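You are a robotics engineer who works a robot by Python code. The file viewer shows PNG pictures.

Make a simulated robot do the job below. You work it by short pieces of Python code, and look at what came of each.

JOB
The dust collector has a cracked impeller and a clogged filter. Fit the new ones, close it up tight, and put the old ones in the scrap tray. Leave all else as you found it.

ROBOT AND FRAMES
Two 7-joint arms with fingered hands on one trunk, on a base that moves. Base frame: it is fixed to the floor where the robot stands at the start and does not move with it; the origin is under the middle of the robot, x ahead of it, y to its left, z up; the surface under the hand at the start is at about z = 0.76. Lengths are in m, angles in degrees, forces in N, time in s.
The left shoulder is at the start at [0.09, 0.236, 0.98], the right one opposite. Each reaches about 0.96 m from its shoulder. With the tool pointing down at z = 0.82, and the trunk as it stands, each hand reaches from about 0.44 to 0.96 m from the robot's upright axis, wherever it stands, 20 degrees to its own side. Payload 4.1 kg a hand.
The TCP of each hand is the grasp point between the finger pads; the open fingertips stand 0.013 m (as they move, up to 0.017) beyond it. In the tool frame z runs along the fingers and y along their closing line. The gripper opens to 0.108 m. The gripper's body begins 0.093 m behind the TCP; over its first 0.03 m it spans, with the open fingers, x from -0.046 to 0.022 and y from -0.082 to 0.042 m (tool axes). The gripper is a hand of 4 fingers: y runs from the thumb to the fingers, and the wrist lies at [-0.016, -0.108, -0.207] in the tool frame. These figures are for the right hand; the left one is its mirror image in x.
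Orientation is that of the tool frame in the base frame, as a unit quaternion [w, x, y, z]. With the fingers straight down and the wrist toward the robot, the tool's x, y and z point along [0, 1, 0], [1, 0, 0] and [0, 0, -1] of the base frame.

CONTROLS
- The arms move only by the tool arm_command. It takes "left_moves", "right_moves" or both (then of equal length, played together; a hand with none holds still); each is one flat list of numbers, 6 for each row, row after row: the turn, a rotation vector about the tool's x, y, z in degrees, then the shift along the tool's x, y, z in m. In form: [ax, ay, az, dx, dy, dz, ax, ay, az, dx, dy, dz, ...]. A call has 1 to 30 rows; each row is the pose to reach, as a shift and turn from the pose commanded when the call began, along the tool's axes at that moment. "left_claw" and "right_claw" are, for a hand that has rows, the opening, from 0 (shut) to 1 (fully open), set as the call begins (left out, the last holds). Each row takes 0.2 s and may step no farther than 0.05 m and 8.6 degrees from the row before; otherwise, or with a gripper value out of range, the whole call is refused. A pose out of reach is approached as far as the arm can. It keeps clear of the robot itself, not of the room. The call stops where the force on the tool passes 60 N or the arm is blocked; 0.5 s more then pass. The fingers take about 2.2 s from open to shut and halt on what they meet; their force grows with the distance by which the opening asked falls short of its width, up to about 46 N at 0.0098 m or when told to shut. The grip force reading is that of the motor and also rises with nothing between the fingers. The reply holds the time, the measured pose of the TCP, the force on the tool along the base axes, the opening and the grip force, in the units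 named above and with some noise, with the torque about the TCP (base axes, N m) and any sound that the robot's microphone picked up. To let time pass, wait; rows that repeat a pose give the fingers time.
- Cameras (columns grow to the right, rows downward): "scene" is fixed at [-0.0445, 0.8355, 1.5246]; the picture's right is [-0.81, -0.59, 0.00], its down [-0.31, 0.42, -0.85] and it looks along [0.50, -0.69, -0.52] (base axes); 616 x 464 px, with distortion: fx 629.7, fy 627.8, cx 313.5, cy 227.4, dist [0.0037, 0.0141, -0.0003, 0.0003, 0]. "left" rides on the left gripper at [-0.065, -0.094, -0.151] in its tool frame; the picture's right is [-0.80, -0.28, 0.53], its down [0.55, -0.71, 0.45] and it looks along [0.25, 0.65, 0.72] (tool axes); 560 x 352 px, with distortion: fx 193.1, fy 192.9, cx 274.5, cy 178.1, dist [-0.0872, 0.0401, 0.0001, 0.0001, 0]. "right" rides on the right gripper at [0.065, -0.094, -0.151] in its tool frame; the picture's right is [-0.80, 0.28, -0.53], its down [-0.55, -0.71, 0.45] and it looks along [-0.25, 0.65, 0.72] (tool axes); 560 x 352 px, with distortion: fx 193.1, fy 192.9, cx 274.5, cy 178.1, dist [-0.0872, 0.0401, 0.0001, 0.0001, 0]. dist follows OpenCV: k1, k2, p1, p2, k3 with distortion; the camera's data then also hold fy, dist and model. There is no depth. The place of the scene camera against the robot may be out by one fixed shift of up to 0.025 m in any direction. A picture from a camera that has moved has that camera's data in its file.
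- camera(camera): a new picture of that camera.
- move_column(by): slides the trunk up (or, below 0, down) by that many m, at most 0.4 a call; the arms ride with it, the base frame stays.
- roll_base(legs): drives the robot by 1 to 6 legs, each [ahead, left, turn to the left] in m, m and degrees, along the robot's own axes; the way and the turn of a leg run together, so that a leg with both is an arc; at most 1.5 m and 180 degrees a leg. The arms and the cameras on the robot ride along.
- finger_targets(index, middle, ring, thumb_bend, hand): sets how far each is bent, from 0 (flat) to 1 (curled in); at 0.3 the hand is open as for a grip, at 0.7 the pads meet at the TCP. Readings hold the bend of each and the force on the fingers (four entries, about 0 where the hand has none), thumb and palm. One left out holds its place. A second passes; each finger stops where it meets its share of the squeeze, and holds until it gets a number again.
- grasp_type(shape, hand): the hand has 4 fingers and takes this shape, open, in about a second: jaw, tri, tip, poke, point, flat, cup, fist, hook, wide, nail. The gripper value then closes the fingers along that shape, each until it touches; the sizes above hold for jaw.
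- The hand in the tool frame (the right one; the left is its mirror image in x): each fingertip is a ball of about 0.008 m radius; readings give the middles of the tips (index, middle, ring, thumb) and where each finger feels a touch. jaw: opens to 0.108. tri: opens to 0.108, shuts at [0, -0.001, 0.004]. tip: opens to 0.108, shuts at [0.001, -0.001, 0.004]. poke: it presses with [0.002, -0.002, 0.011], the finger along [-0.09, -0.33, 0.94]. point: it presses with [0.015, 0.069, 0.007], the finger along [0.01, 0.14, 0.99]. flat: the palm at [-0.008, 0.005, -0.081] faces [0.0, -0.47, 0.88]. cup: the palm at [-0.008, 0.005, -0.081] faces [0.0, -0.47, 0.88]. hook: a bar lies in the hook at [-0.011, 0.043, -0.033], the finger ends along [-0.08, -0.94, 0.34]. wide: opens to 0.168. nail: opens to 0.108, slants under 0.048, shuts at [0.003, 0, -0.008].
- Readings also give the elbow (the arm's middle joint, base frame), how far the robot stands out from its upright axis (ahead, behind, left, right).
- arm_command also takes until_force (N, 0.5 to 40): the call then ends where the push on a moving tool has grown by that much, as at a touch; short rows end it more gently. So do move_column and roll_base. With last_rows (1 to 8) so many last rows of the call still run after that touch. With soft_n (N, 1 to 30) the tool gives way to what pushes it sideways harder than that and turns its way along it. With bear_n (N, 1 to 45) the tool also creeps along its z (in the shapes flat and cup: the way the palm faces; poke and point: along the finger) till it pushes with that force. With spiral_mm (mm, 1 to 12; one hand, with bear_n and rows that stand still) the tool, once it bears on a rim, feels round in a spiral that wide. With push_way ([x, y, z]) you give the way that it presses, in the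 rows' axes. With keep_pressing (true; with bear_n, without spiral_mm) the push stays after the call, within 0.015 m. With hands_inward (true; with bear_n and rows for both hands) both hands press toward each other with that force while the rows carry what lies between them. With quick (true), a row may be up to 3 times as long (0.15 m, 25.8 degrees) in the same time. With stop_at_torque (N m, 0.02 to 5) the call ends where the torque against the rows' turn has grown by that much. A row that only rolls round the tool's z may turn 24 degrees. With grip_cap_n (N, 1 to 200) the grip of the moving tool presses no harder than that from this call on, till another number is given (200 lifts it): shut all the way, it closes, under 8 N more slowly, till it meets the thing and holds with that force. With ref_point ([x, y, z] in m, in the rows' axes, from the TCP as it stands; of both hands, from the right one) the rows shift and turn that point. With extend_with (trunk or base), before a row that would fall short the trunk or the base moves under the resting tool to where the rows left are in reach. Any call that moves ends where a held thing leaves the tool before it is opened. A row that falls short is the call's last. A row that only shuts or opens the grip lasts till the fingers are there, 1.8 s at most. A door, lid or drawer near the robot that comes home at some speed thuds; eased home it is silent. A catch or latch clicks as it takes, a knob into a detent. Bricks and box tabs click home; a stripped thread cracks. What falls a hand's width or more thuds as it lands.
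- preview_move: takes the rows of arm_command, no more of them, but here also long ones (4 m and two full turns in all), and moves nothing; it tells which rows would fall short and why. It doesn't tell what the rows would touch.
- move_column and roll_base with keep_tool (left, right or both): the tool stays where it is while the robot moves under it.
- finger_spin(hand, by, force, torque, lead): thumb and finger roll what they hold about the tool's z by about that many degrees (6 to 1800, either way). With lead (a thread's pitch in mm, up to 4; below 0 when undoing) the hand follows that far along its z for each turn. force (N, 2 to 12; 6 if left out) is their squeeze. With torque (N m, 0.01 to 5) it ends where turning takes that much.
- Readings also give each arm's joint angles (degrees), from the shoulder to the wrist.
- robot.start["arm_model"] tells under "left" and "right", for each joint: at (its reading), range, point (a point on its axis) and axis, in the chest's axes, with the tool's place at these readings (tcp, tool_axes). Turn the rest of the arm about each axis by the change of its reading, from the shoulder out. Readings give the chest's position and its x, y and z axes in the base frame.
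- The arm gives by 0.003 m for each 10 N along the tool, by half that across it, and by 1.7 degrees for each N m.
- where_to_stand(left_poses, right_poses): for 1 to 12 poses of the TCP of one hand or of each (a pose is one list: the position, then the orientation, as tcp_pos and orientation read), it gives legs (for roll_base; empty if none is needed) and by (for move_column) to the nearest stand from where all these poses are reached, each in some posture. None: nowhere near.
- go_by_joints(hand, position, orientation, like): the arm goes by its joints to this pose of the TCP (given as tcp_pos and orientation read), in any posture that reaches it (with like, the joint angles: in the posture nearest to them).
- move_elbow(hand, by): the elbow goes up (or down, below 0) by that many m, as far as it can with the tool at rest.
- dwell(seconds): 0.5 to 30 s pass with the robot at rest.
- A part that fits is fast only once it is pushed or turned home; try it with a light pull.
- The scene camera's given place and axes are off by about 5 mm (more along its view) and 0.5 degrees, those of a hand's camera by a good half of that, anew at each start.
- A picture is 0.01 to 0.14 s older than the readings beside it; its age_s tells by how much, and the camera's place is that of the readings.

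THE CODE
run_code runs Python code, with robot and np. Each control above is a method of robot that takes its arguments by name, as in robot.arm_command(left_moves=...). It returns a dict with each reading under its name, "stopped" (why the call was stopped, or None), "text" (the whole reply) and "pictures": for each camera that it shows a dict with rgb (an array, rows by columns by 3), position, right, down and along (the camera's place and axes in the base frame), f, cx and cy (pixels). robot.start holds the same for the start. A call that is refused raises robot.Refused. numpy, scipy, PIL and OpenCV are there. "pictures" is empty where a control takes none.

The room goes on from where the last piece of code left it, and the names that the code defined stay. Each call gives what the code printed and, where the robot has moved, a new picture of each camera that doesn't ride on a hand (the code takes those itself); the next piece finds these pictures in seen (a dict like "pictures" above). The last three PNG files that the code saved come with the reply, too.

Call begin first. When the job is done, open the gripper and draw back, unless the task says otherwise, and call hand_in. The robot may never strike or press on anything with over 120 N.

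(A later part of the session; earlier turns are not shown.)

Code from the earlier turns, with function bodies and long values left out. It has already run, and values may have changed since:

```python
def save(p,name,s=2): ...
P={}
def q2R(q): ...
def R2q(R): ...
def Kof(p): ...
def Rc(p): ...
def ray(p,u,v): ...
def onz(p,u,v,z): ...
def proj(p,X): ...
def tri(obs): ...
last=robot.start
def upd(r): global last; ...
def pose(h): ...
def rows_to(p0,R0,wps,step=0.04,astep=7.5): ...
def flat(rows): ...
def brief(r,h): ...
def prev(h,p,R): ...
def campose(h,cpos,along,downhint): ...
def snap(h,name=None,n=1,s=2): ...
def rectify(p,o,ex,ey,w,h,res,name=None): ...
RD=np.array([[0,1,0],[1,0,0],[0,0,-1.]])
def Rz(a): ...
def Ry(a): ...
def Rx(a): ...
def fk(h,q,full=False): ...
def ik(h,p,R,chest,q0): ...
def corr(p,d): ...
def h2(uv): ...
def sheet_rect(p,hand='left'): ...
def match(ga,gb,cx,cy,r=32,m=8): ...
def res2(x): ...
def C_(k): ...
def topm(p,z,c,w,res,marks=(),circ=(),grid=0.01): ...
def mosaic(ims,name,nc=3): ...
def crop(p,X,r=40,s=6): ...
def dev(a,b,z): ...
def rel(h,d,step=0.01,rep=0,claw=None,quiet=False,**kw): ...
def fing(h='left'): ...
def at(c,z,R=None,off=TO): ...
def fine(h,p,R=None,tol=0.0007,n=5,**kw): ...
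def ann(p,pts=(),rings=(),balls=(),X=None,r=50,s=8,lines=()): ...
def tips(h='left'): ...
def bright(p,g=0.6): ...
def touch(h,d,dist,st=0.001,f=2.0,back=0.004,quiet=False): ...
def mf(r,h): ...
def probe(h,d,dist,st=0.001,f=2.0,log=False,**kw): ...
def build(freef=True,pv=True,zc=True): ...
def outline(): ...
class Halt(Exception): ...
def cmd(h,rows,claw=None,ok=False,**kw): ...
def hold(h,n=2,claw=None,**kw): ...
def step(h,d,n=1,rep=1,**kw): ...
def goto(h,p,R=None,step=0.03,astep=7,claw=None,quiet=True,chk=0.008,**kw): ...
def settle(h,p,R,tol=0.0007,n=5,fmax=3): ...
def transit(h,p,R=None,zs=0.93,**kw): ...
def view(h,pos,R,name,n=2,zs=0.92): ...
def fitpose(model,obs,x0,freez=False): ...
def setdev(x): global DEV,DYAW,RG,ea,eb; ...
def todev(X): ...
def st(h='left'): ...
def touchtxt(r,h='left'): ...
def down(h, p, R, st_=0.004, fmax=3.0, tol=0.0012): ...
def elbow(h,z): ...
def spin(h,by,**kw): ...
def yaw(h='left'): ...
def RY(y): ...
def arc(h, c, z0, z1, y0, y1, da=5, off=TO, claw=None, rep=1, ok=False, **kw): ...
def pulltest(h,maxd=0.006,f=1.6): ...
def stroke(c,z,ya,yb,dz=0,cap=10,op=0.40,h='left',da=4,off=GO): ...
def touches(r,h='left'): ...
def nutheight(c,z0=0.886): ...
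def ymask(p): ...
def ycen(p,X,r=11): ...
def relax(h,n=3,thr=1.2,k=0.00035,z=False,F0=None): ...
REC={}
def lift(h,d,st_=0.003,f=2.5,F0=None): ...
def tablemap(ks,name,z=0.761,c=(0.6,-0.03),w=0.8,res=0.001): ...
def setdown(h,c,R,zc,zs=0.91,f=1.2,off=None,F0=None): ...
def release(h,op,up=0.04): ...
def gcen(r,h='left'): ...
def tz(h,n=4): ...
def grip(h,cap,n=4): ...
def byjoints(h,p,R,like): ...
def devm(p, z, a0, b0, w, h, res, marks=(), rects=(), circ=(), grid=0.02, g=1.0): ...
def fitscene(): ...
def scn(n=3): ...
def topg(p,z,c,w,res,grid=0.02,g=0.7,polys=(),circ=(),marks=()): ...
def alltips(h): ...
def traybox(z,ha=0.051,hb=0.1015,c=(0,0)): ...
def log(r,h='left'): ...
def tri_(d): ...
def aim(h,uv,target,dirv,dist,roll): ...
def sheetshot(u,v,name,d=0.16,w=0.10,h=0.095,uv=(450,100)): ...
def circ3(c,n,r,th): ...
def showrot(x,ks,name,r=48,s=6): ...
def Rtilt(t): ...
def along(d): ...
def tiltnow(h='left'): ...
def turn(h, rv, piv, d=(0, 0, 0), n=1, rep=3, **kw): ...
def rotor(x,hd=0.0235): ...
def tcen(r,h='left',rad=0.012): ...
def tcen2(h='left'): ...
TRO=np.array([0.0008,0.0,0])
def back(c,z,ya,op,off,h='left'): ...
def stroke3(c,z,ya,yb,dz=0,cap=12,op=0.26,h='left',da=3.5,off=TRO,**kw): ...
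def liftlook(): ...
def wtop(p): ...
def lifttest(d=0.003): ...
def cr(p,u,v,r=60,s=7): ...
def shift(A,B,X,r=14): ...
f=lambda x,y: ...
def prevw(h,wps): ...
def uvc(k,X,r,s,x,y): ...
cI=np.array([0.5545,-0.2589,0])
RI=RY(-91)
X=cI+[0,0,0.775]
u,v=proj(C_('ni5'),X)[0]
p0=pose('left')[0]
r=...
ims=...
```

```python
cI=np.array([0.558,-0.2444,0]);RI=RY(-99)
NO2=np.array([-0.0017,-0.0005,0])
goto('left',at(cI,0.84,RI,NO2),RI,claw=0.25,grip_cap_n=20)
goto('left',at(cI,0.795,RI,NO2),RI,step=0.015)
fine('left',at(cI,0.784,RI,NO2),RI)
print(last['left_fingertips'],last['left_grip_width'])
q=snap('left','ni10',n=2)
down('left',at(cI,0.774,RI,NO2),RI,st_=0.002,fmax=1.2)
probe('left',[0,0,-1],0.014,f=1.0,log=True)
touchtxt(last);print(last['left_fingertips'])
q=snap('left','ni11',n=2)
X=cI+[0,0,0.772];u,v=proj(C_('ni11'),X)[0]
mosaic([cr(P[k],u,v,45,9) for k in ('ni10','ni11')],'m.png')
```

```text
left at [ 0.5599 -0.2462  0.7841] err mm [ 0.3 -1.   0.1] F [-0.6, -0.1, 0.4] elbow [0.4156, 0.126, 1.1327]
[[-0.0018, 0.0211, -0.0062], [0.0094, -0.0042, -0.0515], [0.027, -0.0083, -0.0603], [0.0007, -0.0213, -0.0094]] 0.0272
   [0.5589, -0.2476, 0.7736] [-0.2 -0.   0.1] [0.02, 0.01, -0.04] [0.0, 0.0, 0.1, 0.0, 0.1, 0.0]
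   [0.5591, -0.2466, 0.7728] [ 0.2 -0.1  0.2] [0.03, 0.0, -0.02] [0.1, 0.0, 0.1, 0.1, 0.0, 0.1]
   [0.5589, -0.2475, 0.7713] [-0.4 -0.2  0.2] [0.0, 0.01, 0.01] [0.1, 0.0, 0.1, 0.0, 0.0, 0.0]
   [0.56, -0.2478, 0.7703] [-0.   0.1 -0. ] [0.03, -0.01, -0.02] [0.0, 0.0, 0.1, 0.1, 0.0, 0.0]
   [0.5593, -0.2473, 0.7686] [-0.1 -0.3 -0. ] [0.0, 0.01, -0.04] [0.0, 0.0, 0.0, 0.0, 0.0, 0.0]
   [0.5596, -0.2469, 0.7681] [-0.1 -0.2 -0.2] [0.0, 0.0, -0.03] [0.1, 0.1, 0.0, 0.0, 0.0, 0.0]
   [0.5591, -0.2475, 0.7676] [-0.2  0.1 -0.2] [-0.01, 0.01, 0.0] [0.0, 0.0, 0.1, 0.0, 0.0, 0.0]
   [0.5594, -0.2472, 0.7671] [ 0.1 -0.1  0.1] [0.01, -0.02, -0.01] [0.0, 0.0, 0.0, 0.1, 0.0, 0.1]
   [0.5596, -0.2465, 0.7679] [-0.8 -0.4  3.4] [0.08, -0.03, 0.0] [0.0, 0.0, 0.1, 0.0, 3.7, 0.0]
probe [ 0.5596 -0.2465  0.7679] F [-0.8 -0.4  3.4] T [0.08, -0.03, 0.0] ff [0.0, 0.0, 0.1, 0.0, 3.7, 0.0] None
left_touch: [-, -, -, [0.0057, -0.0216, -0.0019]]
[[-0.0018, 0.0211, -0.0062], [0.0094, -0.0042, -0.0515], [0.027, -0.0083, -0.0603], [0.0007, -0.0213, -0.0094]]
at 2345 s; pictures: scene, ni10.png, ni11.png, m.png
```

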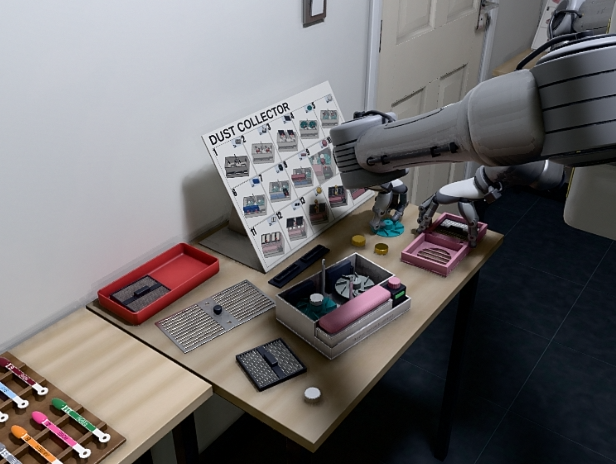

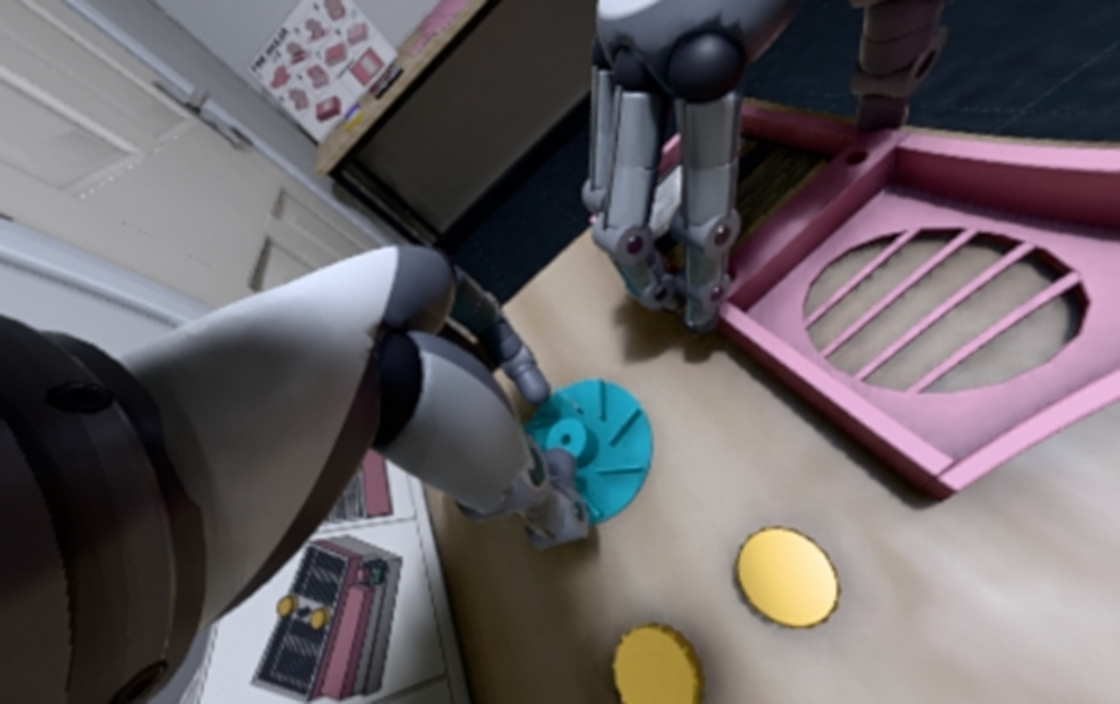

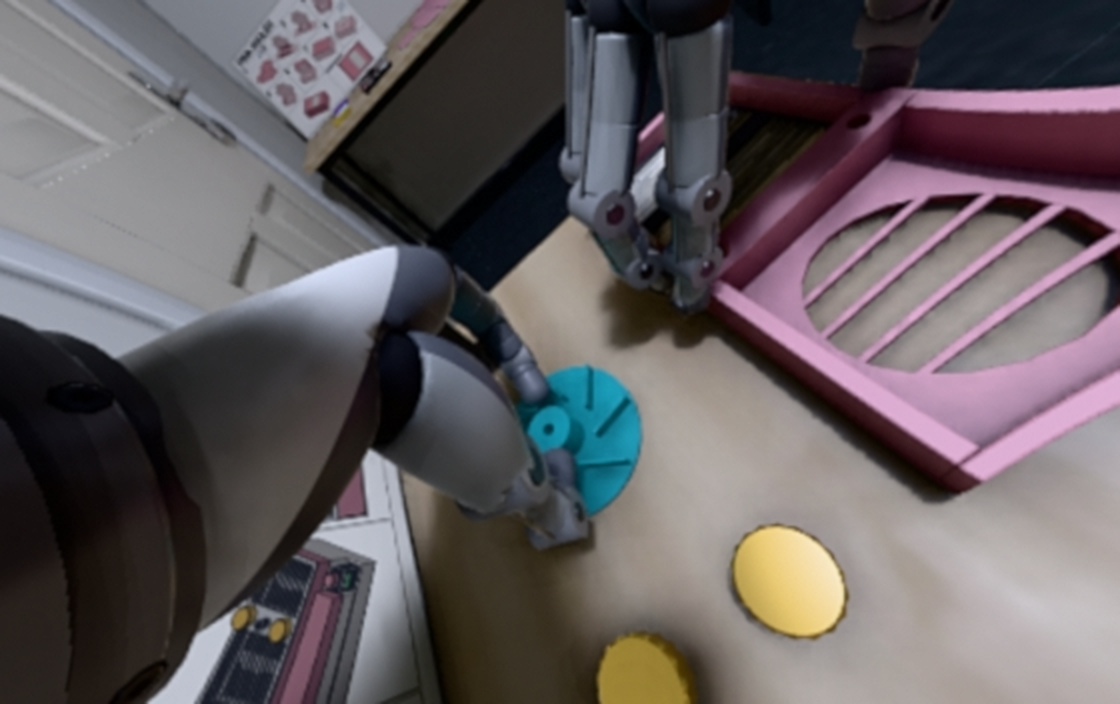

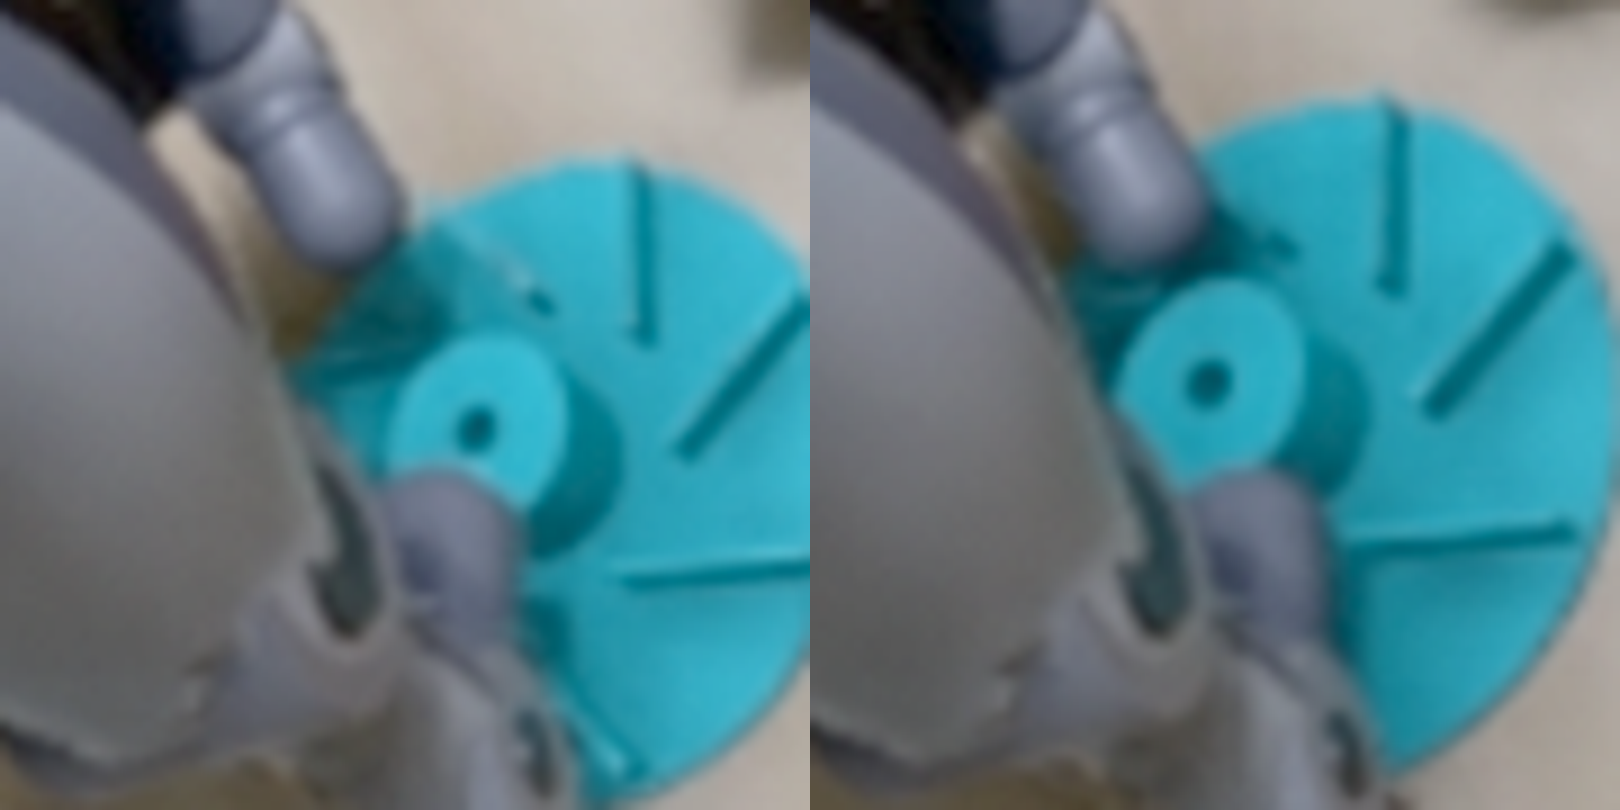

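```python
def pix(k,u,v,r,s,x,y): return (C_(k),int(u-r)+x/s-0.5,int(v-r)+y/s-0.5)
def intool(X,h='left'):
    p,R=pose(h);return R.T@(np.array(X)-p)
Hc=onz(*pix('ni11',u,v,45,9,400,382),0.777);print(Hc,intool(Hc)*1000)
Hc0=onz(*pix('ni10',u,v,45,9,478,428),0.777);print(Hc0)
for xy in [(1395-810,290),(1432-810,412),(1388-810,100),(1565-810,258),(1570-810,528)]:
    B_=onz(*pix('ni11',u,v,45,9,*xy),0.7665)-Hc;print(np.linalg.norm(B_[:2]).round(4),np.degrees(np.arctan2(B_[1],B_[0])).round(1))
step('left',[0,0,0.004],2,2)
RI=RY(-93)
fine('left',at(Hc,0.772,RI,np.array([-0.0006,-0.0005,0])),RI,claw=0.235)
print(last['left_fingertips'],last['left_grip_width'])
probe('left',[0,0,-1],0.012,st=0.0007,f=1.0,log=True)
touchtxt(last);print(last['left_fingertips'])
q=snap('left','ni12',n=2)
mosaic([cr(P[k],u,v,45,9) for k in ('ni11','ni12')],'m.png')
```

```text
[ 0.5559 -0.2453  0.777 ] [-3.827  -0.6251 -9.1115]
[ 0.5574 -0.2425  0.777 ]
0.0187 -176.9
0.0194 139.6
0.0363 -146.1
0.0355 165.3
0.0364 122.2
left at [ 0.5563 -0.2466  0.7714] err mm [-0.2 -0.8 -0.6] F [0.2, 0.4, -0.3] elbow [0.4133, 0.1276, 1.1316]
[[-0.0026, 0.0202, -0.0076], [0.0094, -0.0042, -0.0515], [0.0271, -0.0063, -0.06], [0.0002, -0.0207, -0.0085]] 0.0255
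   [0.5576, -0.2478, 0.7705] [-0.1  0.2 -0.1] [0.02, 0.01, -0.02] [0.0, 0.1, 0.1, 0.0, 0.0, 0.1]
   [0.5571, -0.2479, 0.7701] [0.2 0.4 0.2] [-0.01, -0.01, 0.02] [0.0, 0.0, 0.0, 0.0, 0.0, 0.0]
   [0.5571, -0.2479, 0.7701] [-0.2  0.  -0. ] [0.0, 0.01, 0.0] [0.0, 0.1, 0.0, 0.0, 0.1, 0.0]
   [0.5561, -0.2466, 0.771] [0.  0.5 0. ] [0.01, -0.01, -0.03] [0.0, 0.0, 0.0, 0.1, 0.1, 0.0]
   [0.5573, -0.2469, 0.7695] [-0.2  0.3  0.3] [0.01, 0.0, -0.01] [0.0, 0.0, 0.1, 0.0, 0.1, 0.1]
   [0.5561, -0.2483, 0.7668] [-0.2  0.1  1.1] [0.04, 0.0, 0.0] [0.0, 0.0, 0.0, 0.0, 2.1, 0.0]
probe [ 0.5561 -0.2483  0.7668] F [-0.2  0.1  1.1] T [0.04, 0.0, 0.0] ff [0.0, 0.0, 0.0, 0.0, 2.1, 0.0] None
left_touch: [-, -, -, [-0.0027, -0.0208, -0.0005]]
[[-0.0026, 0.0202, -0.0076], [0.0094, -0.0042, -0.0515], [0.0271, -0.0063, -0.06], [0.0002, -0.0207, -0.0085]]
at 2361 s; pictures: scene, ni12.png, m.png
```

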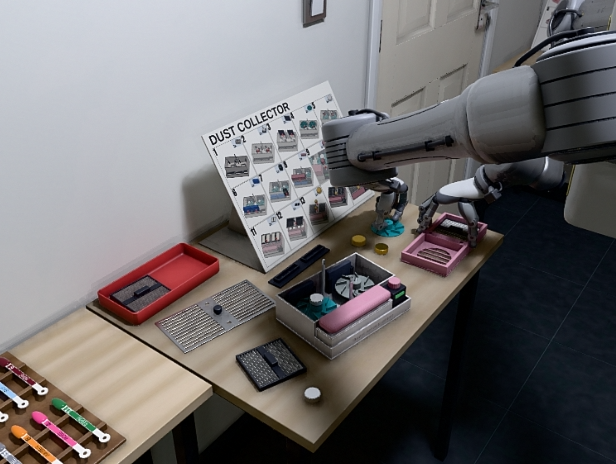

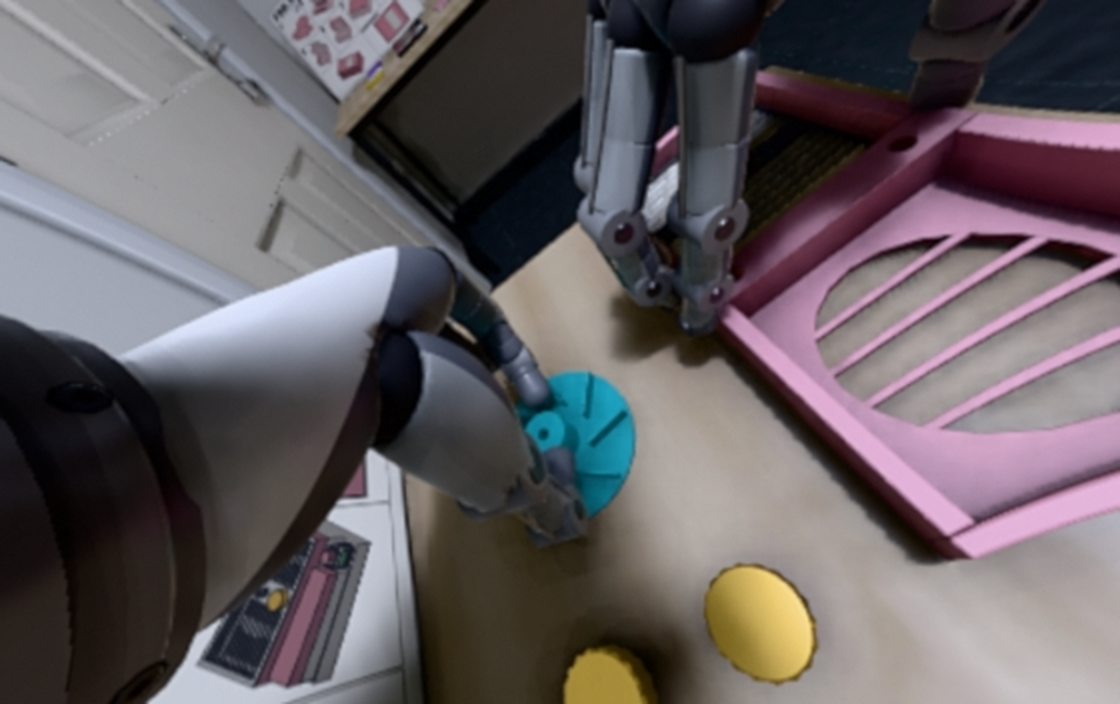

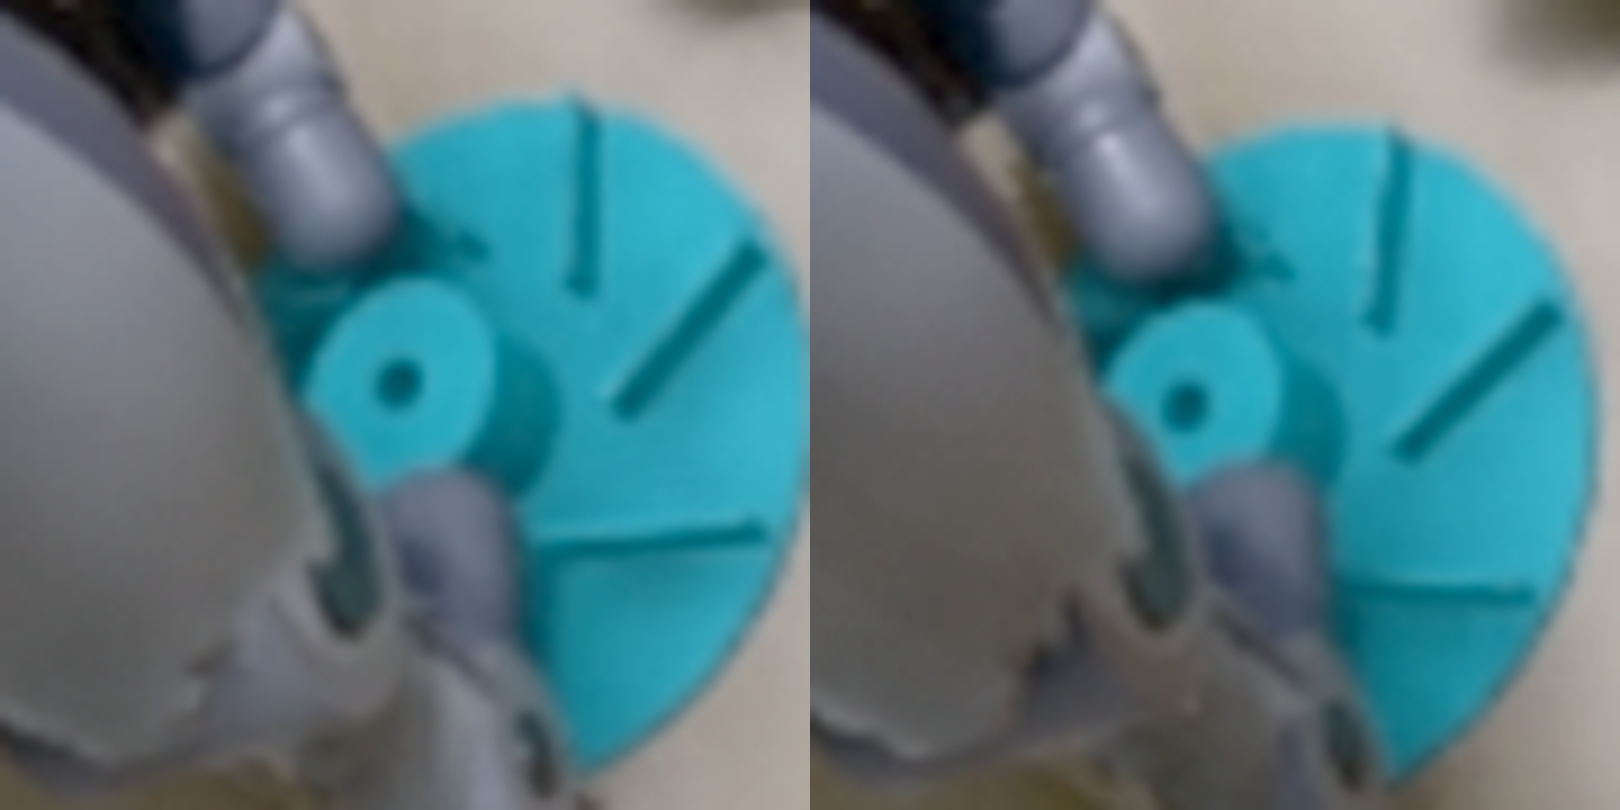

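```python
r=hold('left',6,0.0,grip_cap_n=5,ok=True);log(r);touchtxt(r);print(last['left_fingertips'])
r=hold('left',4,0.0,grip_cap_n=5,ok=True);log(r);touchtxt(r)
q=snap('left','ni13',n=2)
if r['left_grip_width']>0.017:
    for i in range(4):
        r=step('left',[0,0,0.002],1,2,ok=True);log(r)
        if r['left_grip_width']<0.016: break
touchtxt(r);print(last['left_fingertips'])
q=snap('left','ni14',n=2)
mosaic([cr(P[k],u+5,v,46,7) for k in ('ni12','ni13','ni14')],'m.png')
```

```text
yaw -93.1 tcp [ 0.5562 -0.2481  0.7666] mid [ 0.5538 -0.2479  0.7746] mid_t [-2.4 -0.1 -8. ] w 0.0148 ff [4.3, 0.0, 0.1] 5.1 F [-0.   0.1  1.6] T [0.01, 0.02, -0.01]
left_touch: [[-0.0018, 0.01, -0.0075], -, -, [-0.0018, -0.0108, -0.0064]]
[[-0.0035, 0.0157, -0.0075], [0.0092, -0.0039, -0.062], [0.0266, -0.0044, -0.0693], [-0.0013, -0.0159, -0.0085]]
yaw -93.1 tcp [ 0.5562 -0.2481  0.7666] mid [ 0.5538 -0.2479  0.7746] mid_t [-2.4 -0.1 -8. ] w 0.0147 ff [4.3, 0.0, 0.0] 5.1 F [-0.5  0.1  1.4] T [0.01, 0.0, -0.02]
left_touch: [[-0.0022, 0.0097, -0.0066], -, -, [-0.0019, -0.0109, -0.0065]]
left_touch: [[-0.0022, 0.0097, -0.0066], -, -, [-0.0019, -0.0109, -0.0065]]
[[-0.0035, 0.0157, -0.0075], [0.0092, -0.0039, -0.062], [0.0266, -0.0044, -0.0693], [-0.0013, -0.0159, -0.0085]]
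at 2365 s; pictures: scene, ni13.png, ni14.png, m.png
```

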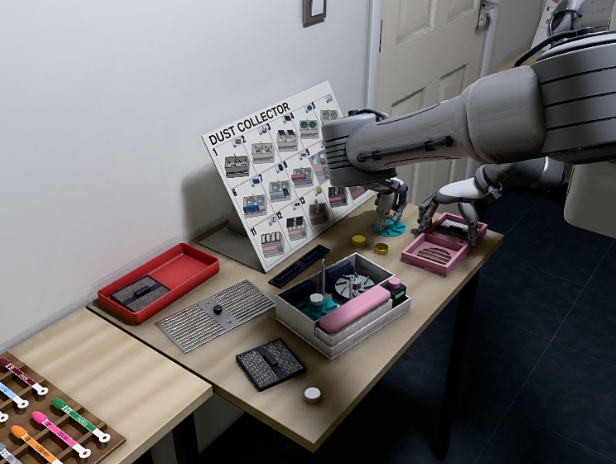

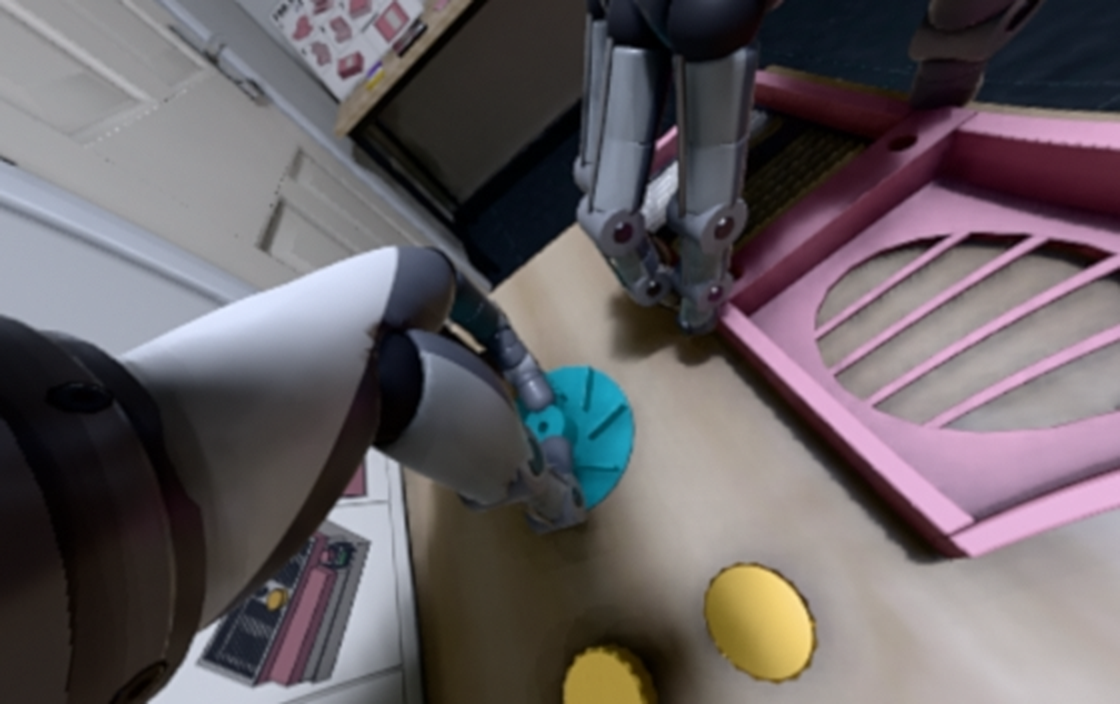

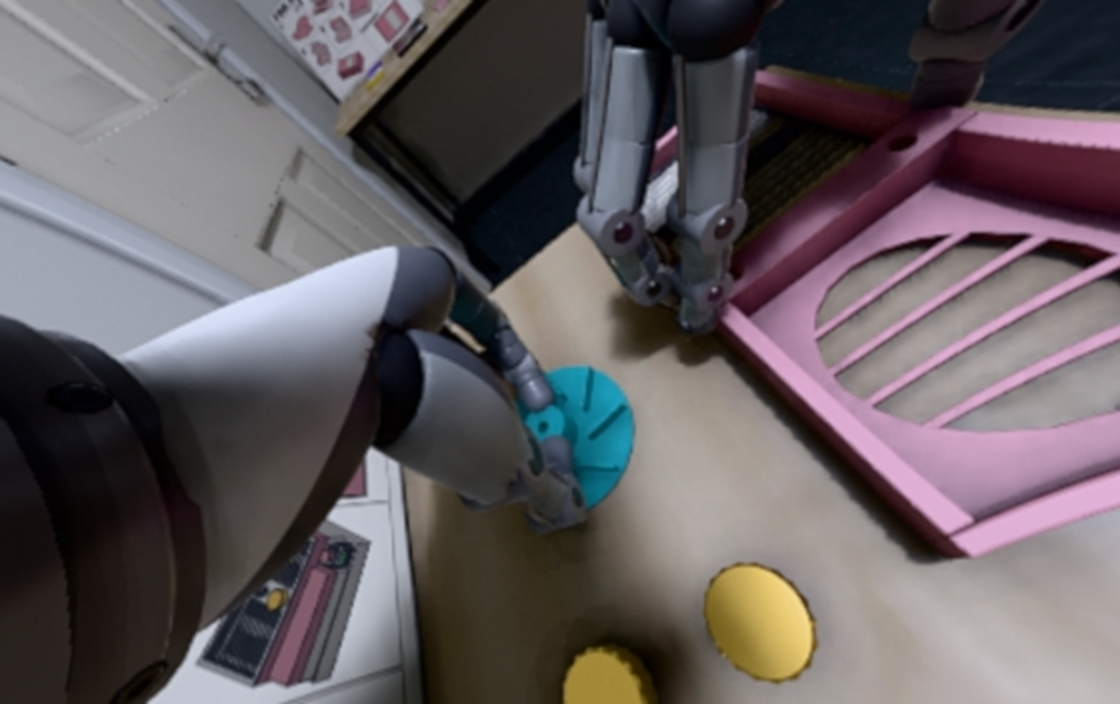

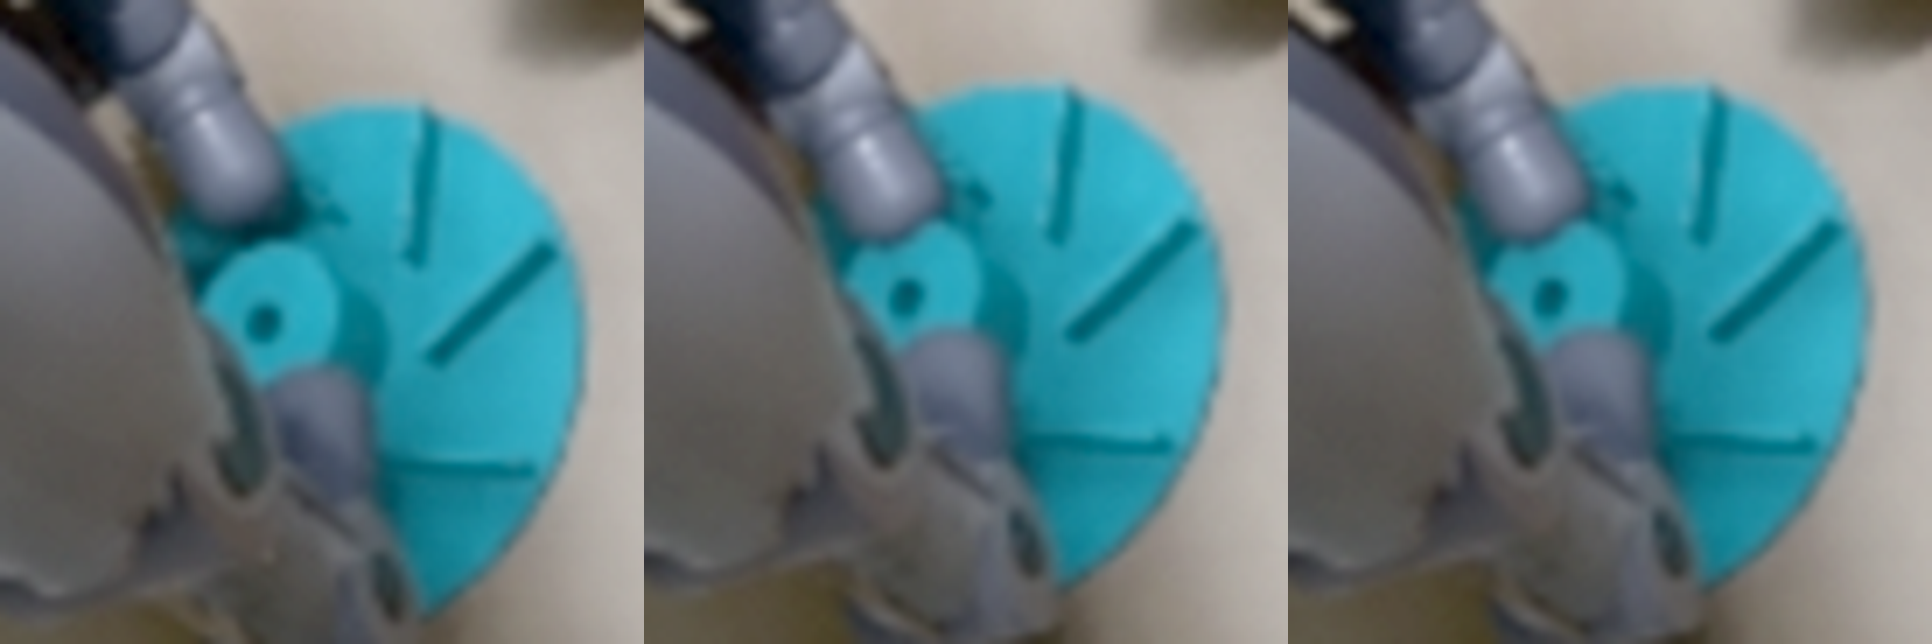

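```python
REC['newimp_table']=dict(pose=pose('left'),tips=last['left_fingertips'],touch=last['left_touch'])
for i in range(5):
    r=step('left',[0,0,0.002],1,2,ok=True);log(r)
    if r['left_grip_width']<0.012: break
touchtxt(r);print(last['left_fingertips'])
upd(robot.dwell(seconds=5))
r=hold('left',2);log(r);touchtxt(r)
q=snap('left','ni15',n=2)
S=scn(3)
mosaic([cr(P[k],u+5,v,46,7) for k in ('ni14','ni15')]+[crop(S,[0.554,-0.248,0.775],32,10)],'m.png')
```

```text
yaw -93.1 tcp [ 0.5562 -0.2469  0.769 ] mid [ 0.5538 -0.2467  0.777 ] mid_t [-2.4 -0.1 -8. ] w 0.0147 ff [4.1, 0.0, 0.1] 4.1 F [ 0.2 -0.   0. ] T [0.02, 0.0, -0.04]
yaw -93.1 tcp [ 0.5564 -0.2471  0.7714] mid [ 0.554  -0.2469  0.7794] mid_t [-2.4 -0.1 -8. ] w 0.0147 ff [4.2, 0.0, 0.0] 4.0 F [-0.1  0.   0. ] T [0.04, 0.02, -0.02]
yaw -93.1 tcp [ 0.557  -0.2473  0.7734] mid [ 0.5546 -0.2471  0.7814] mid_t [-2.4 -0.1 -8. ] w 0.0147 ff [4.1, 0.1, 0.0] 4.0 F [-0.  -0.1 -0.2] T [-0.03, -0.01, -0.02]
yaw -93.1 tcp [ 0.5563 -0.2465  0.7749] mid [ 0.5539 -0.2463  0.7829] mid_t [-2.4 -0.1 -8. ] w 0.0147 ff [4.1, 0.1, 0.0] 4.1 F [-0.2  0.1  0. ] T [-0.01, -0.01, 0.05]
yaw -93.1 tcp [ 0.5575 -0.2479  0.7775] mid [ 0.5551 -0.2477  0.7855] mid_t [-2.4 -0.1 -8. ] w 0.0147 ff [4.2, 0.0, 0.0] 4.0 F [-0.2  0.1  0. ] T [0.0, -0.03, -0.01]
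left_touch: [[-0.0015, 0.0106, -0.0076], -, -, [-0.0009, -0.0092, -0.0073]]
[[-0.0035, 0.0157, -0.0075], [0.0092, -0.0039, -0.062], [0.0266, -0.0044, -0.0693], [-0.0013, -0.0159, -0.0085]]
yaw -93.1 tcp [ 0.5575 -0.2479  0.7775] mid [ 0.5551 -0.2477  0.7855] mid_t [-2.4 -0.1 -8. ] w 0.015 ff [4.2, 0.0, 0.1] 4.1 F [-0.1 -0.3 -0.3] T [-0.01, 0.02, -0.03]
left_touch: [[-0.0025, 0.0101, -0.0068], -, -, [-0.0009, -0.0082, -0.0081]]
at 2376 s; pictures: scene, ni15.png, m.png
```

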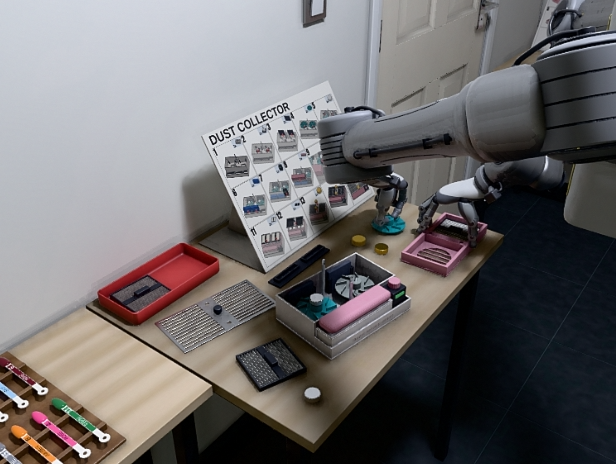

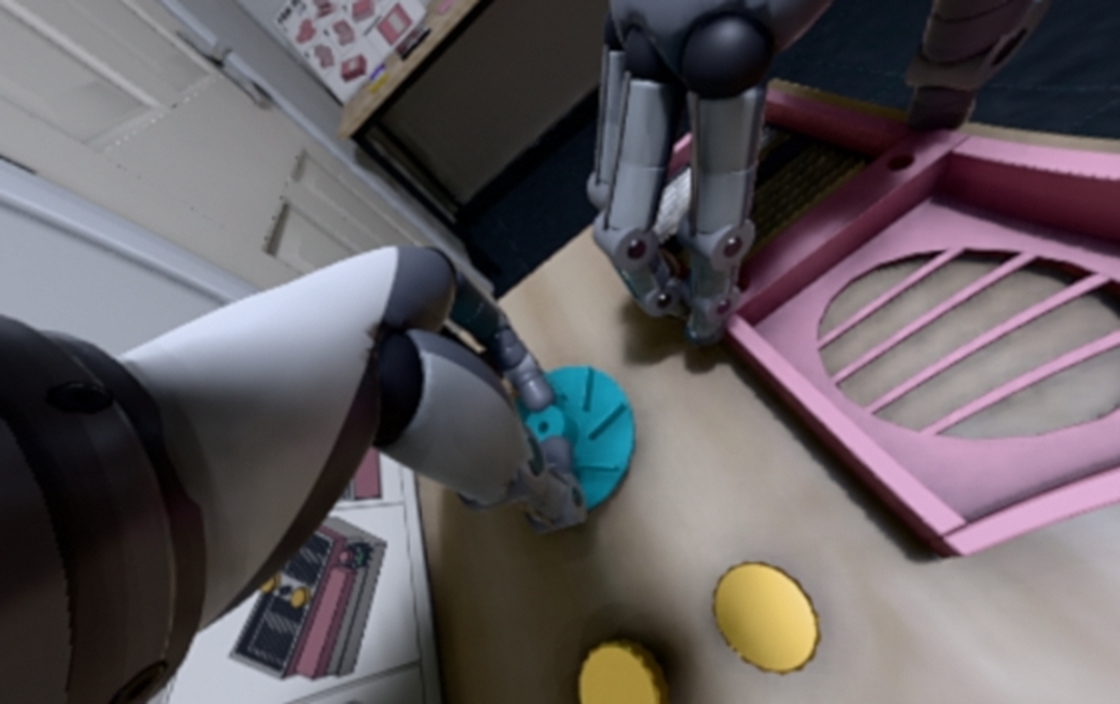

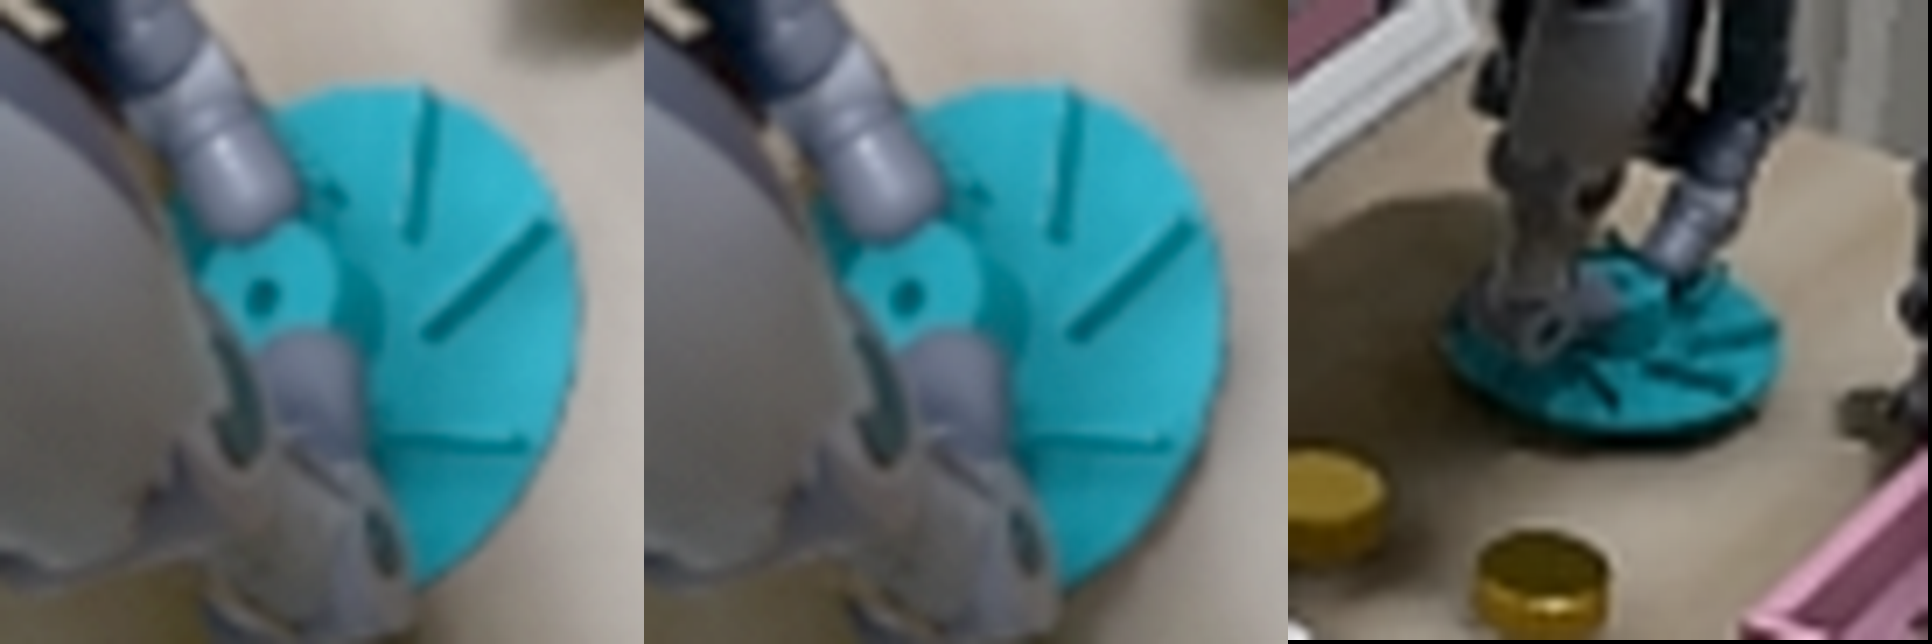

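```python
down('left',[0.5562,-0.2475,0.7695],RI,st_=0.003,fmax=1.2)
probe('left',[0,0,-1],0.006,st=0.0007,f=0.8)
REC['newimp_put']=pose('left')
step('left',[0,0,0.0007],1,1,ok=True)
hold('left',3,0.235,ok=True,grip_cap_n=20)
q=snap('left','ni16',n=2)
p0=pose('left')[0]
for i in range(3):
    r=goto('left',p0+[0,0,0.03],step=0.005,ok=True)
    if not r['stopped']: break
q=snap('left','ni17',n=2)
goto('left',[0.556,-0.24,0.90],RI)
RO=RY(-100);NH=np.array([-0.0022,0.0,0])
cS=np.array([0.4724,0.019,0])
goto('left',[0.52,-0.08,0.91],RO)
goto('left',at(cS,0.90,RO,NH),RO)
elbow('left',1.18)
fine('left',at(cS,0.825,RO,NH),RO)
print(last['left_fingertips'],last['left_grip_width'])
q=snap('left','oi0',n=3)
X=cS+[0,0,0.8];u0,v0=proj(C_('oi0'),X)[0]
S=scn(3)
mosaic([cr(P['ni16'],u+5,v,46,7),cr(P['oi0'],u0,v0,46,7),crop(S,X+[0,0,0.02],40,8)],'m.png')
```

```text
probe [ 0.5539 -0.2491  0.7679] F [1.  0.4 2.6] T [0.02, 0.01, -0.02] ff [4.6, 0.0, 0.1, 0.0, 5.9, 0.0] None
elbow [0.395, 0.4387, 1.1869] [60.3, 46.3, -80.3, 119.7, 77.7, -45.1, -19.3]
left at [0.4746 0.0188 0.8249] err mm [ 0.   0.2 -0.1] F [0.0, 0.2, -0.6] elbow [0.3859, 0.4257, 1.1447]
[[-0.0024, 0.02, -0.0075], [0.0094, -0.0039, -0.051], [0.0267, -0.0075, -0.06], [0.0, -0.0205, -0.0089]] 0.0253
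at 2399 s; pictures: scene, ni17.png, oi0.png, m.png
```

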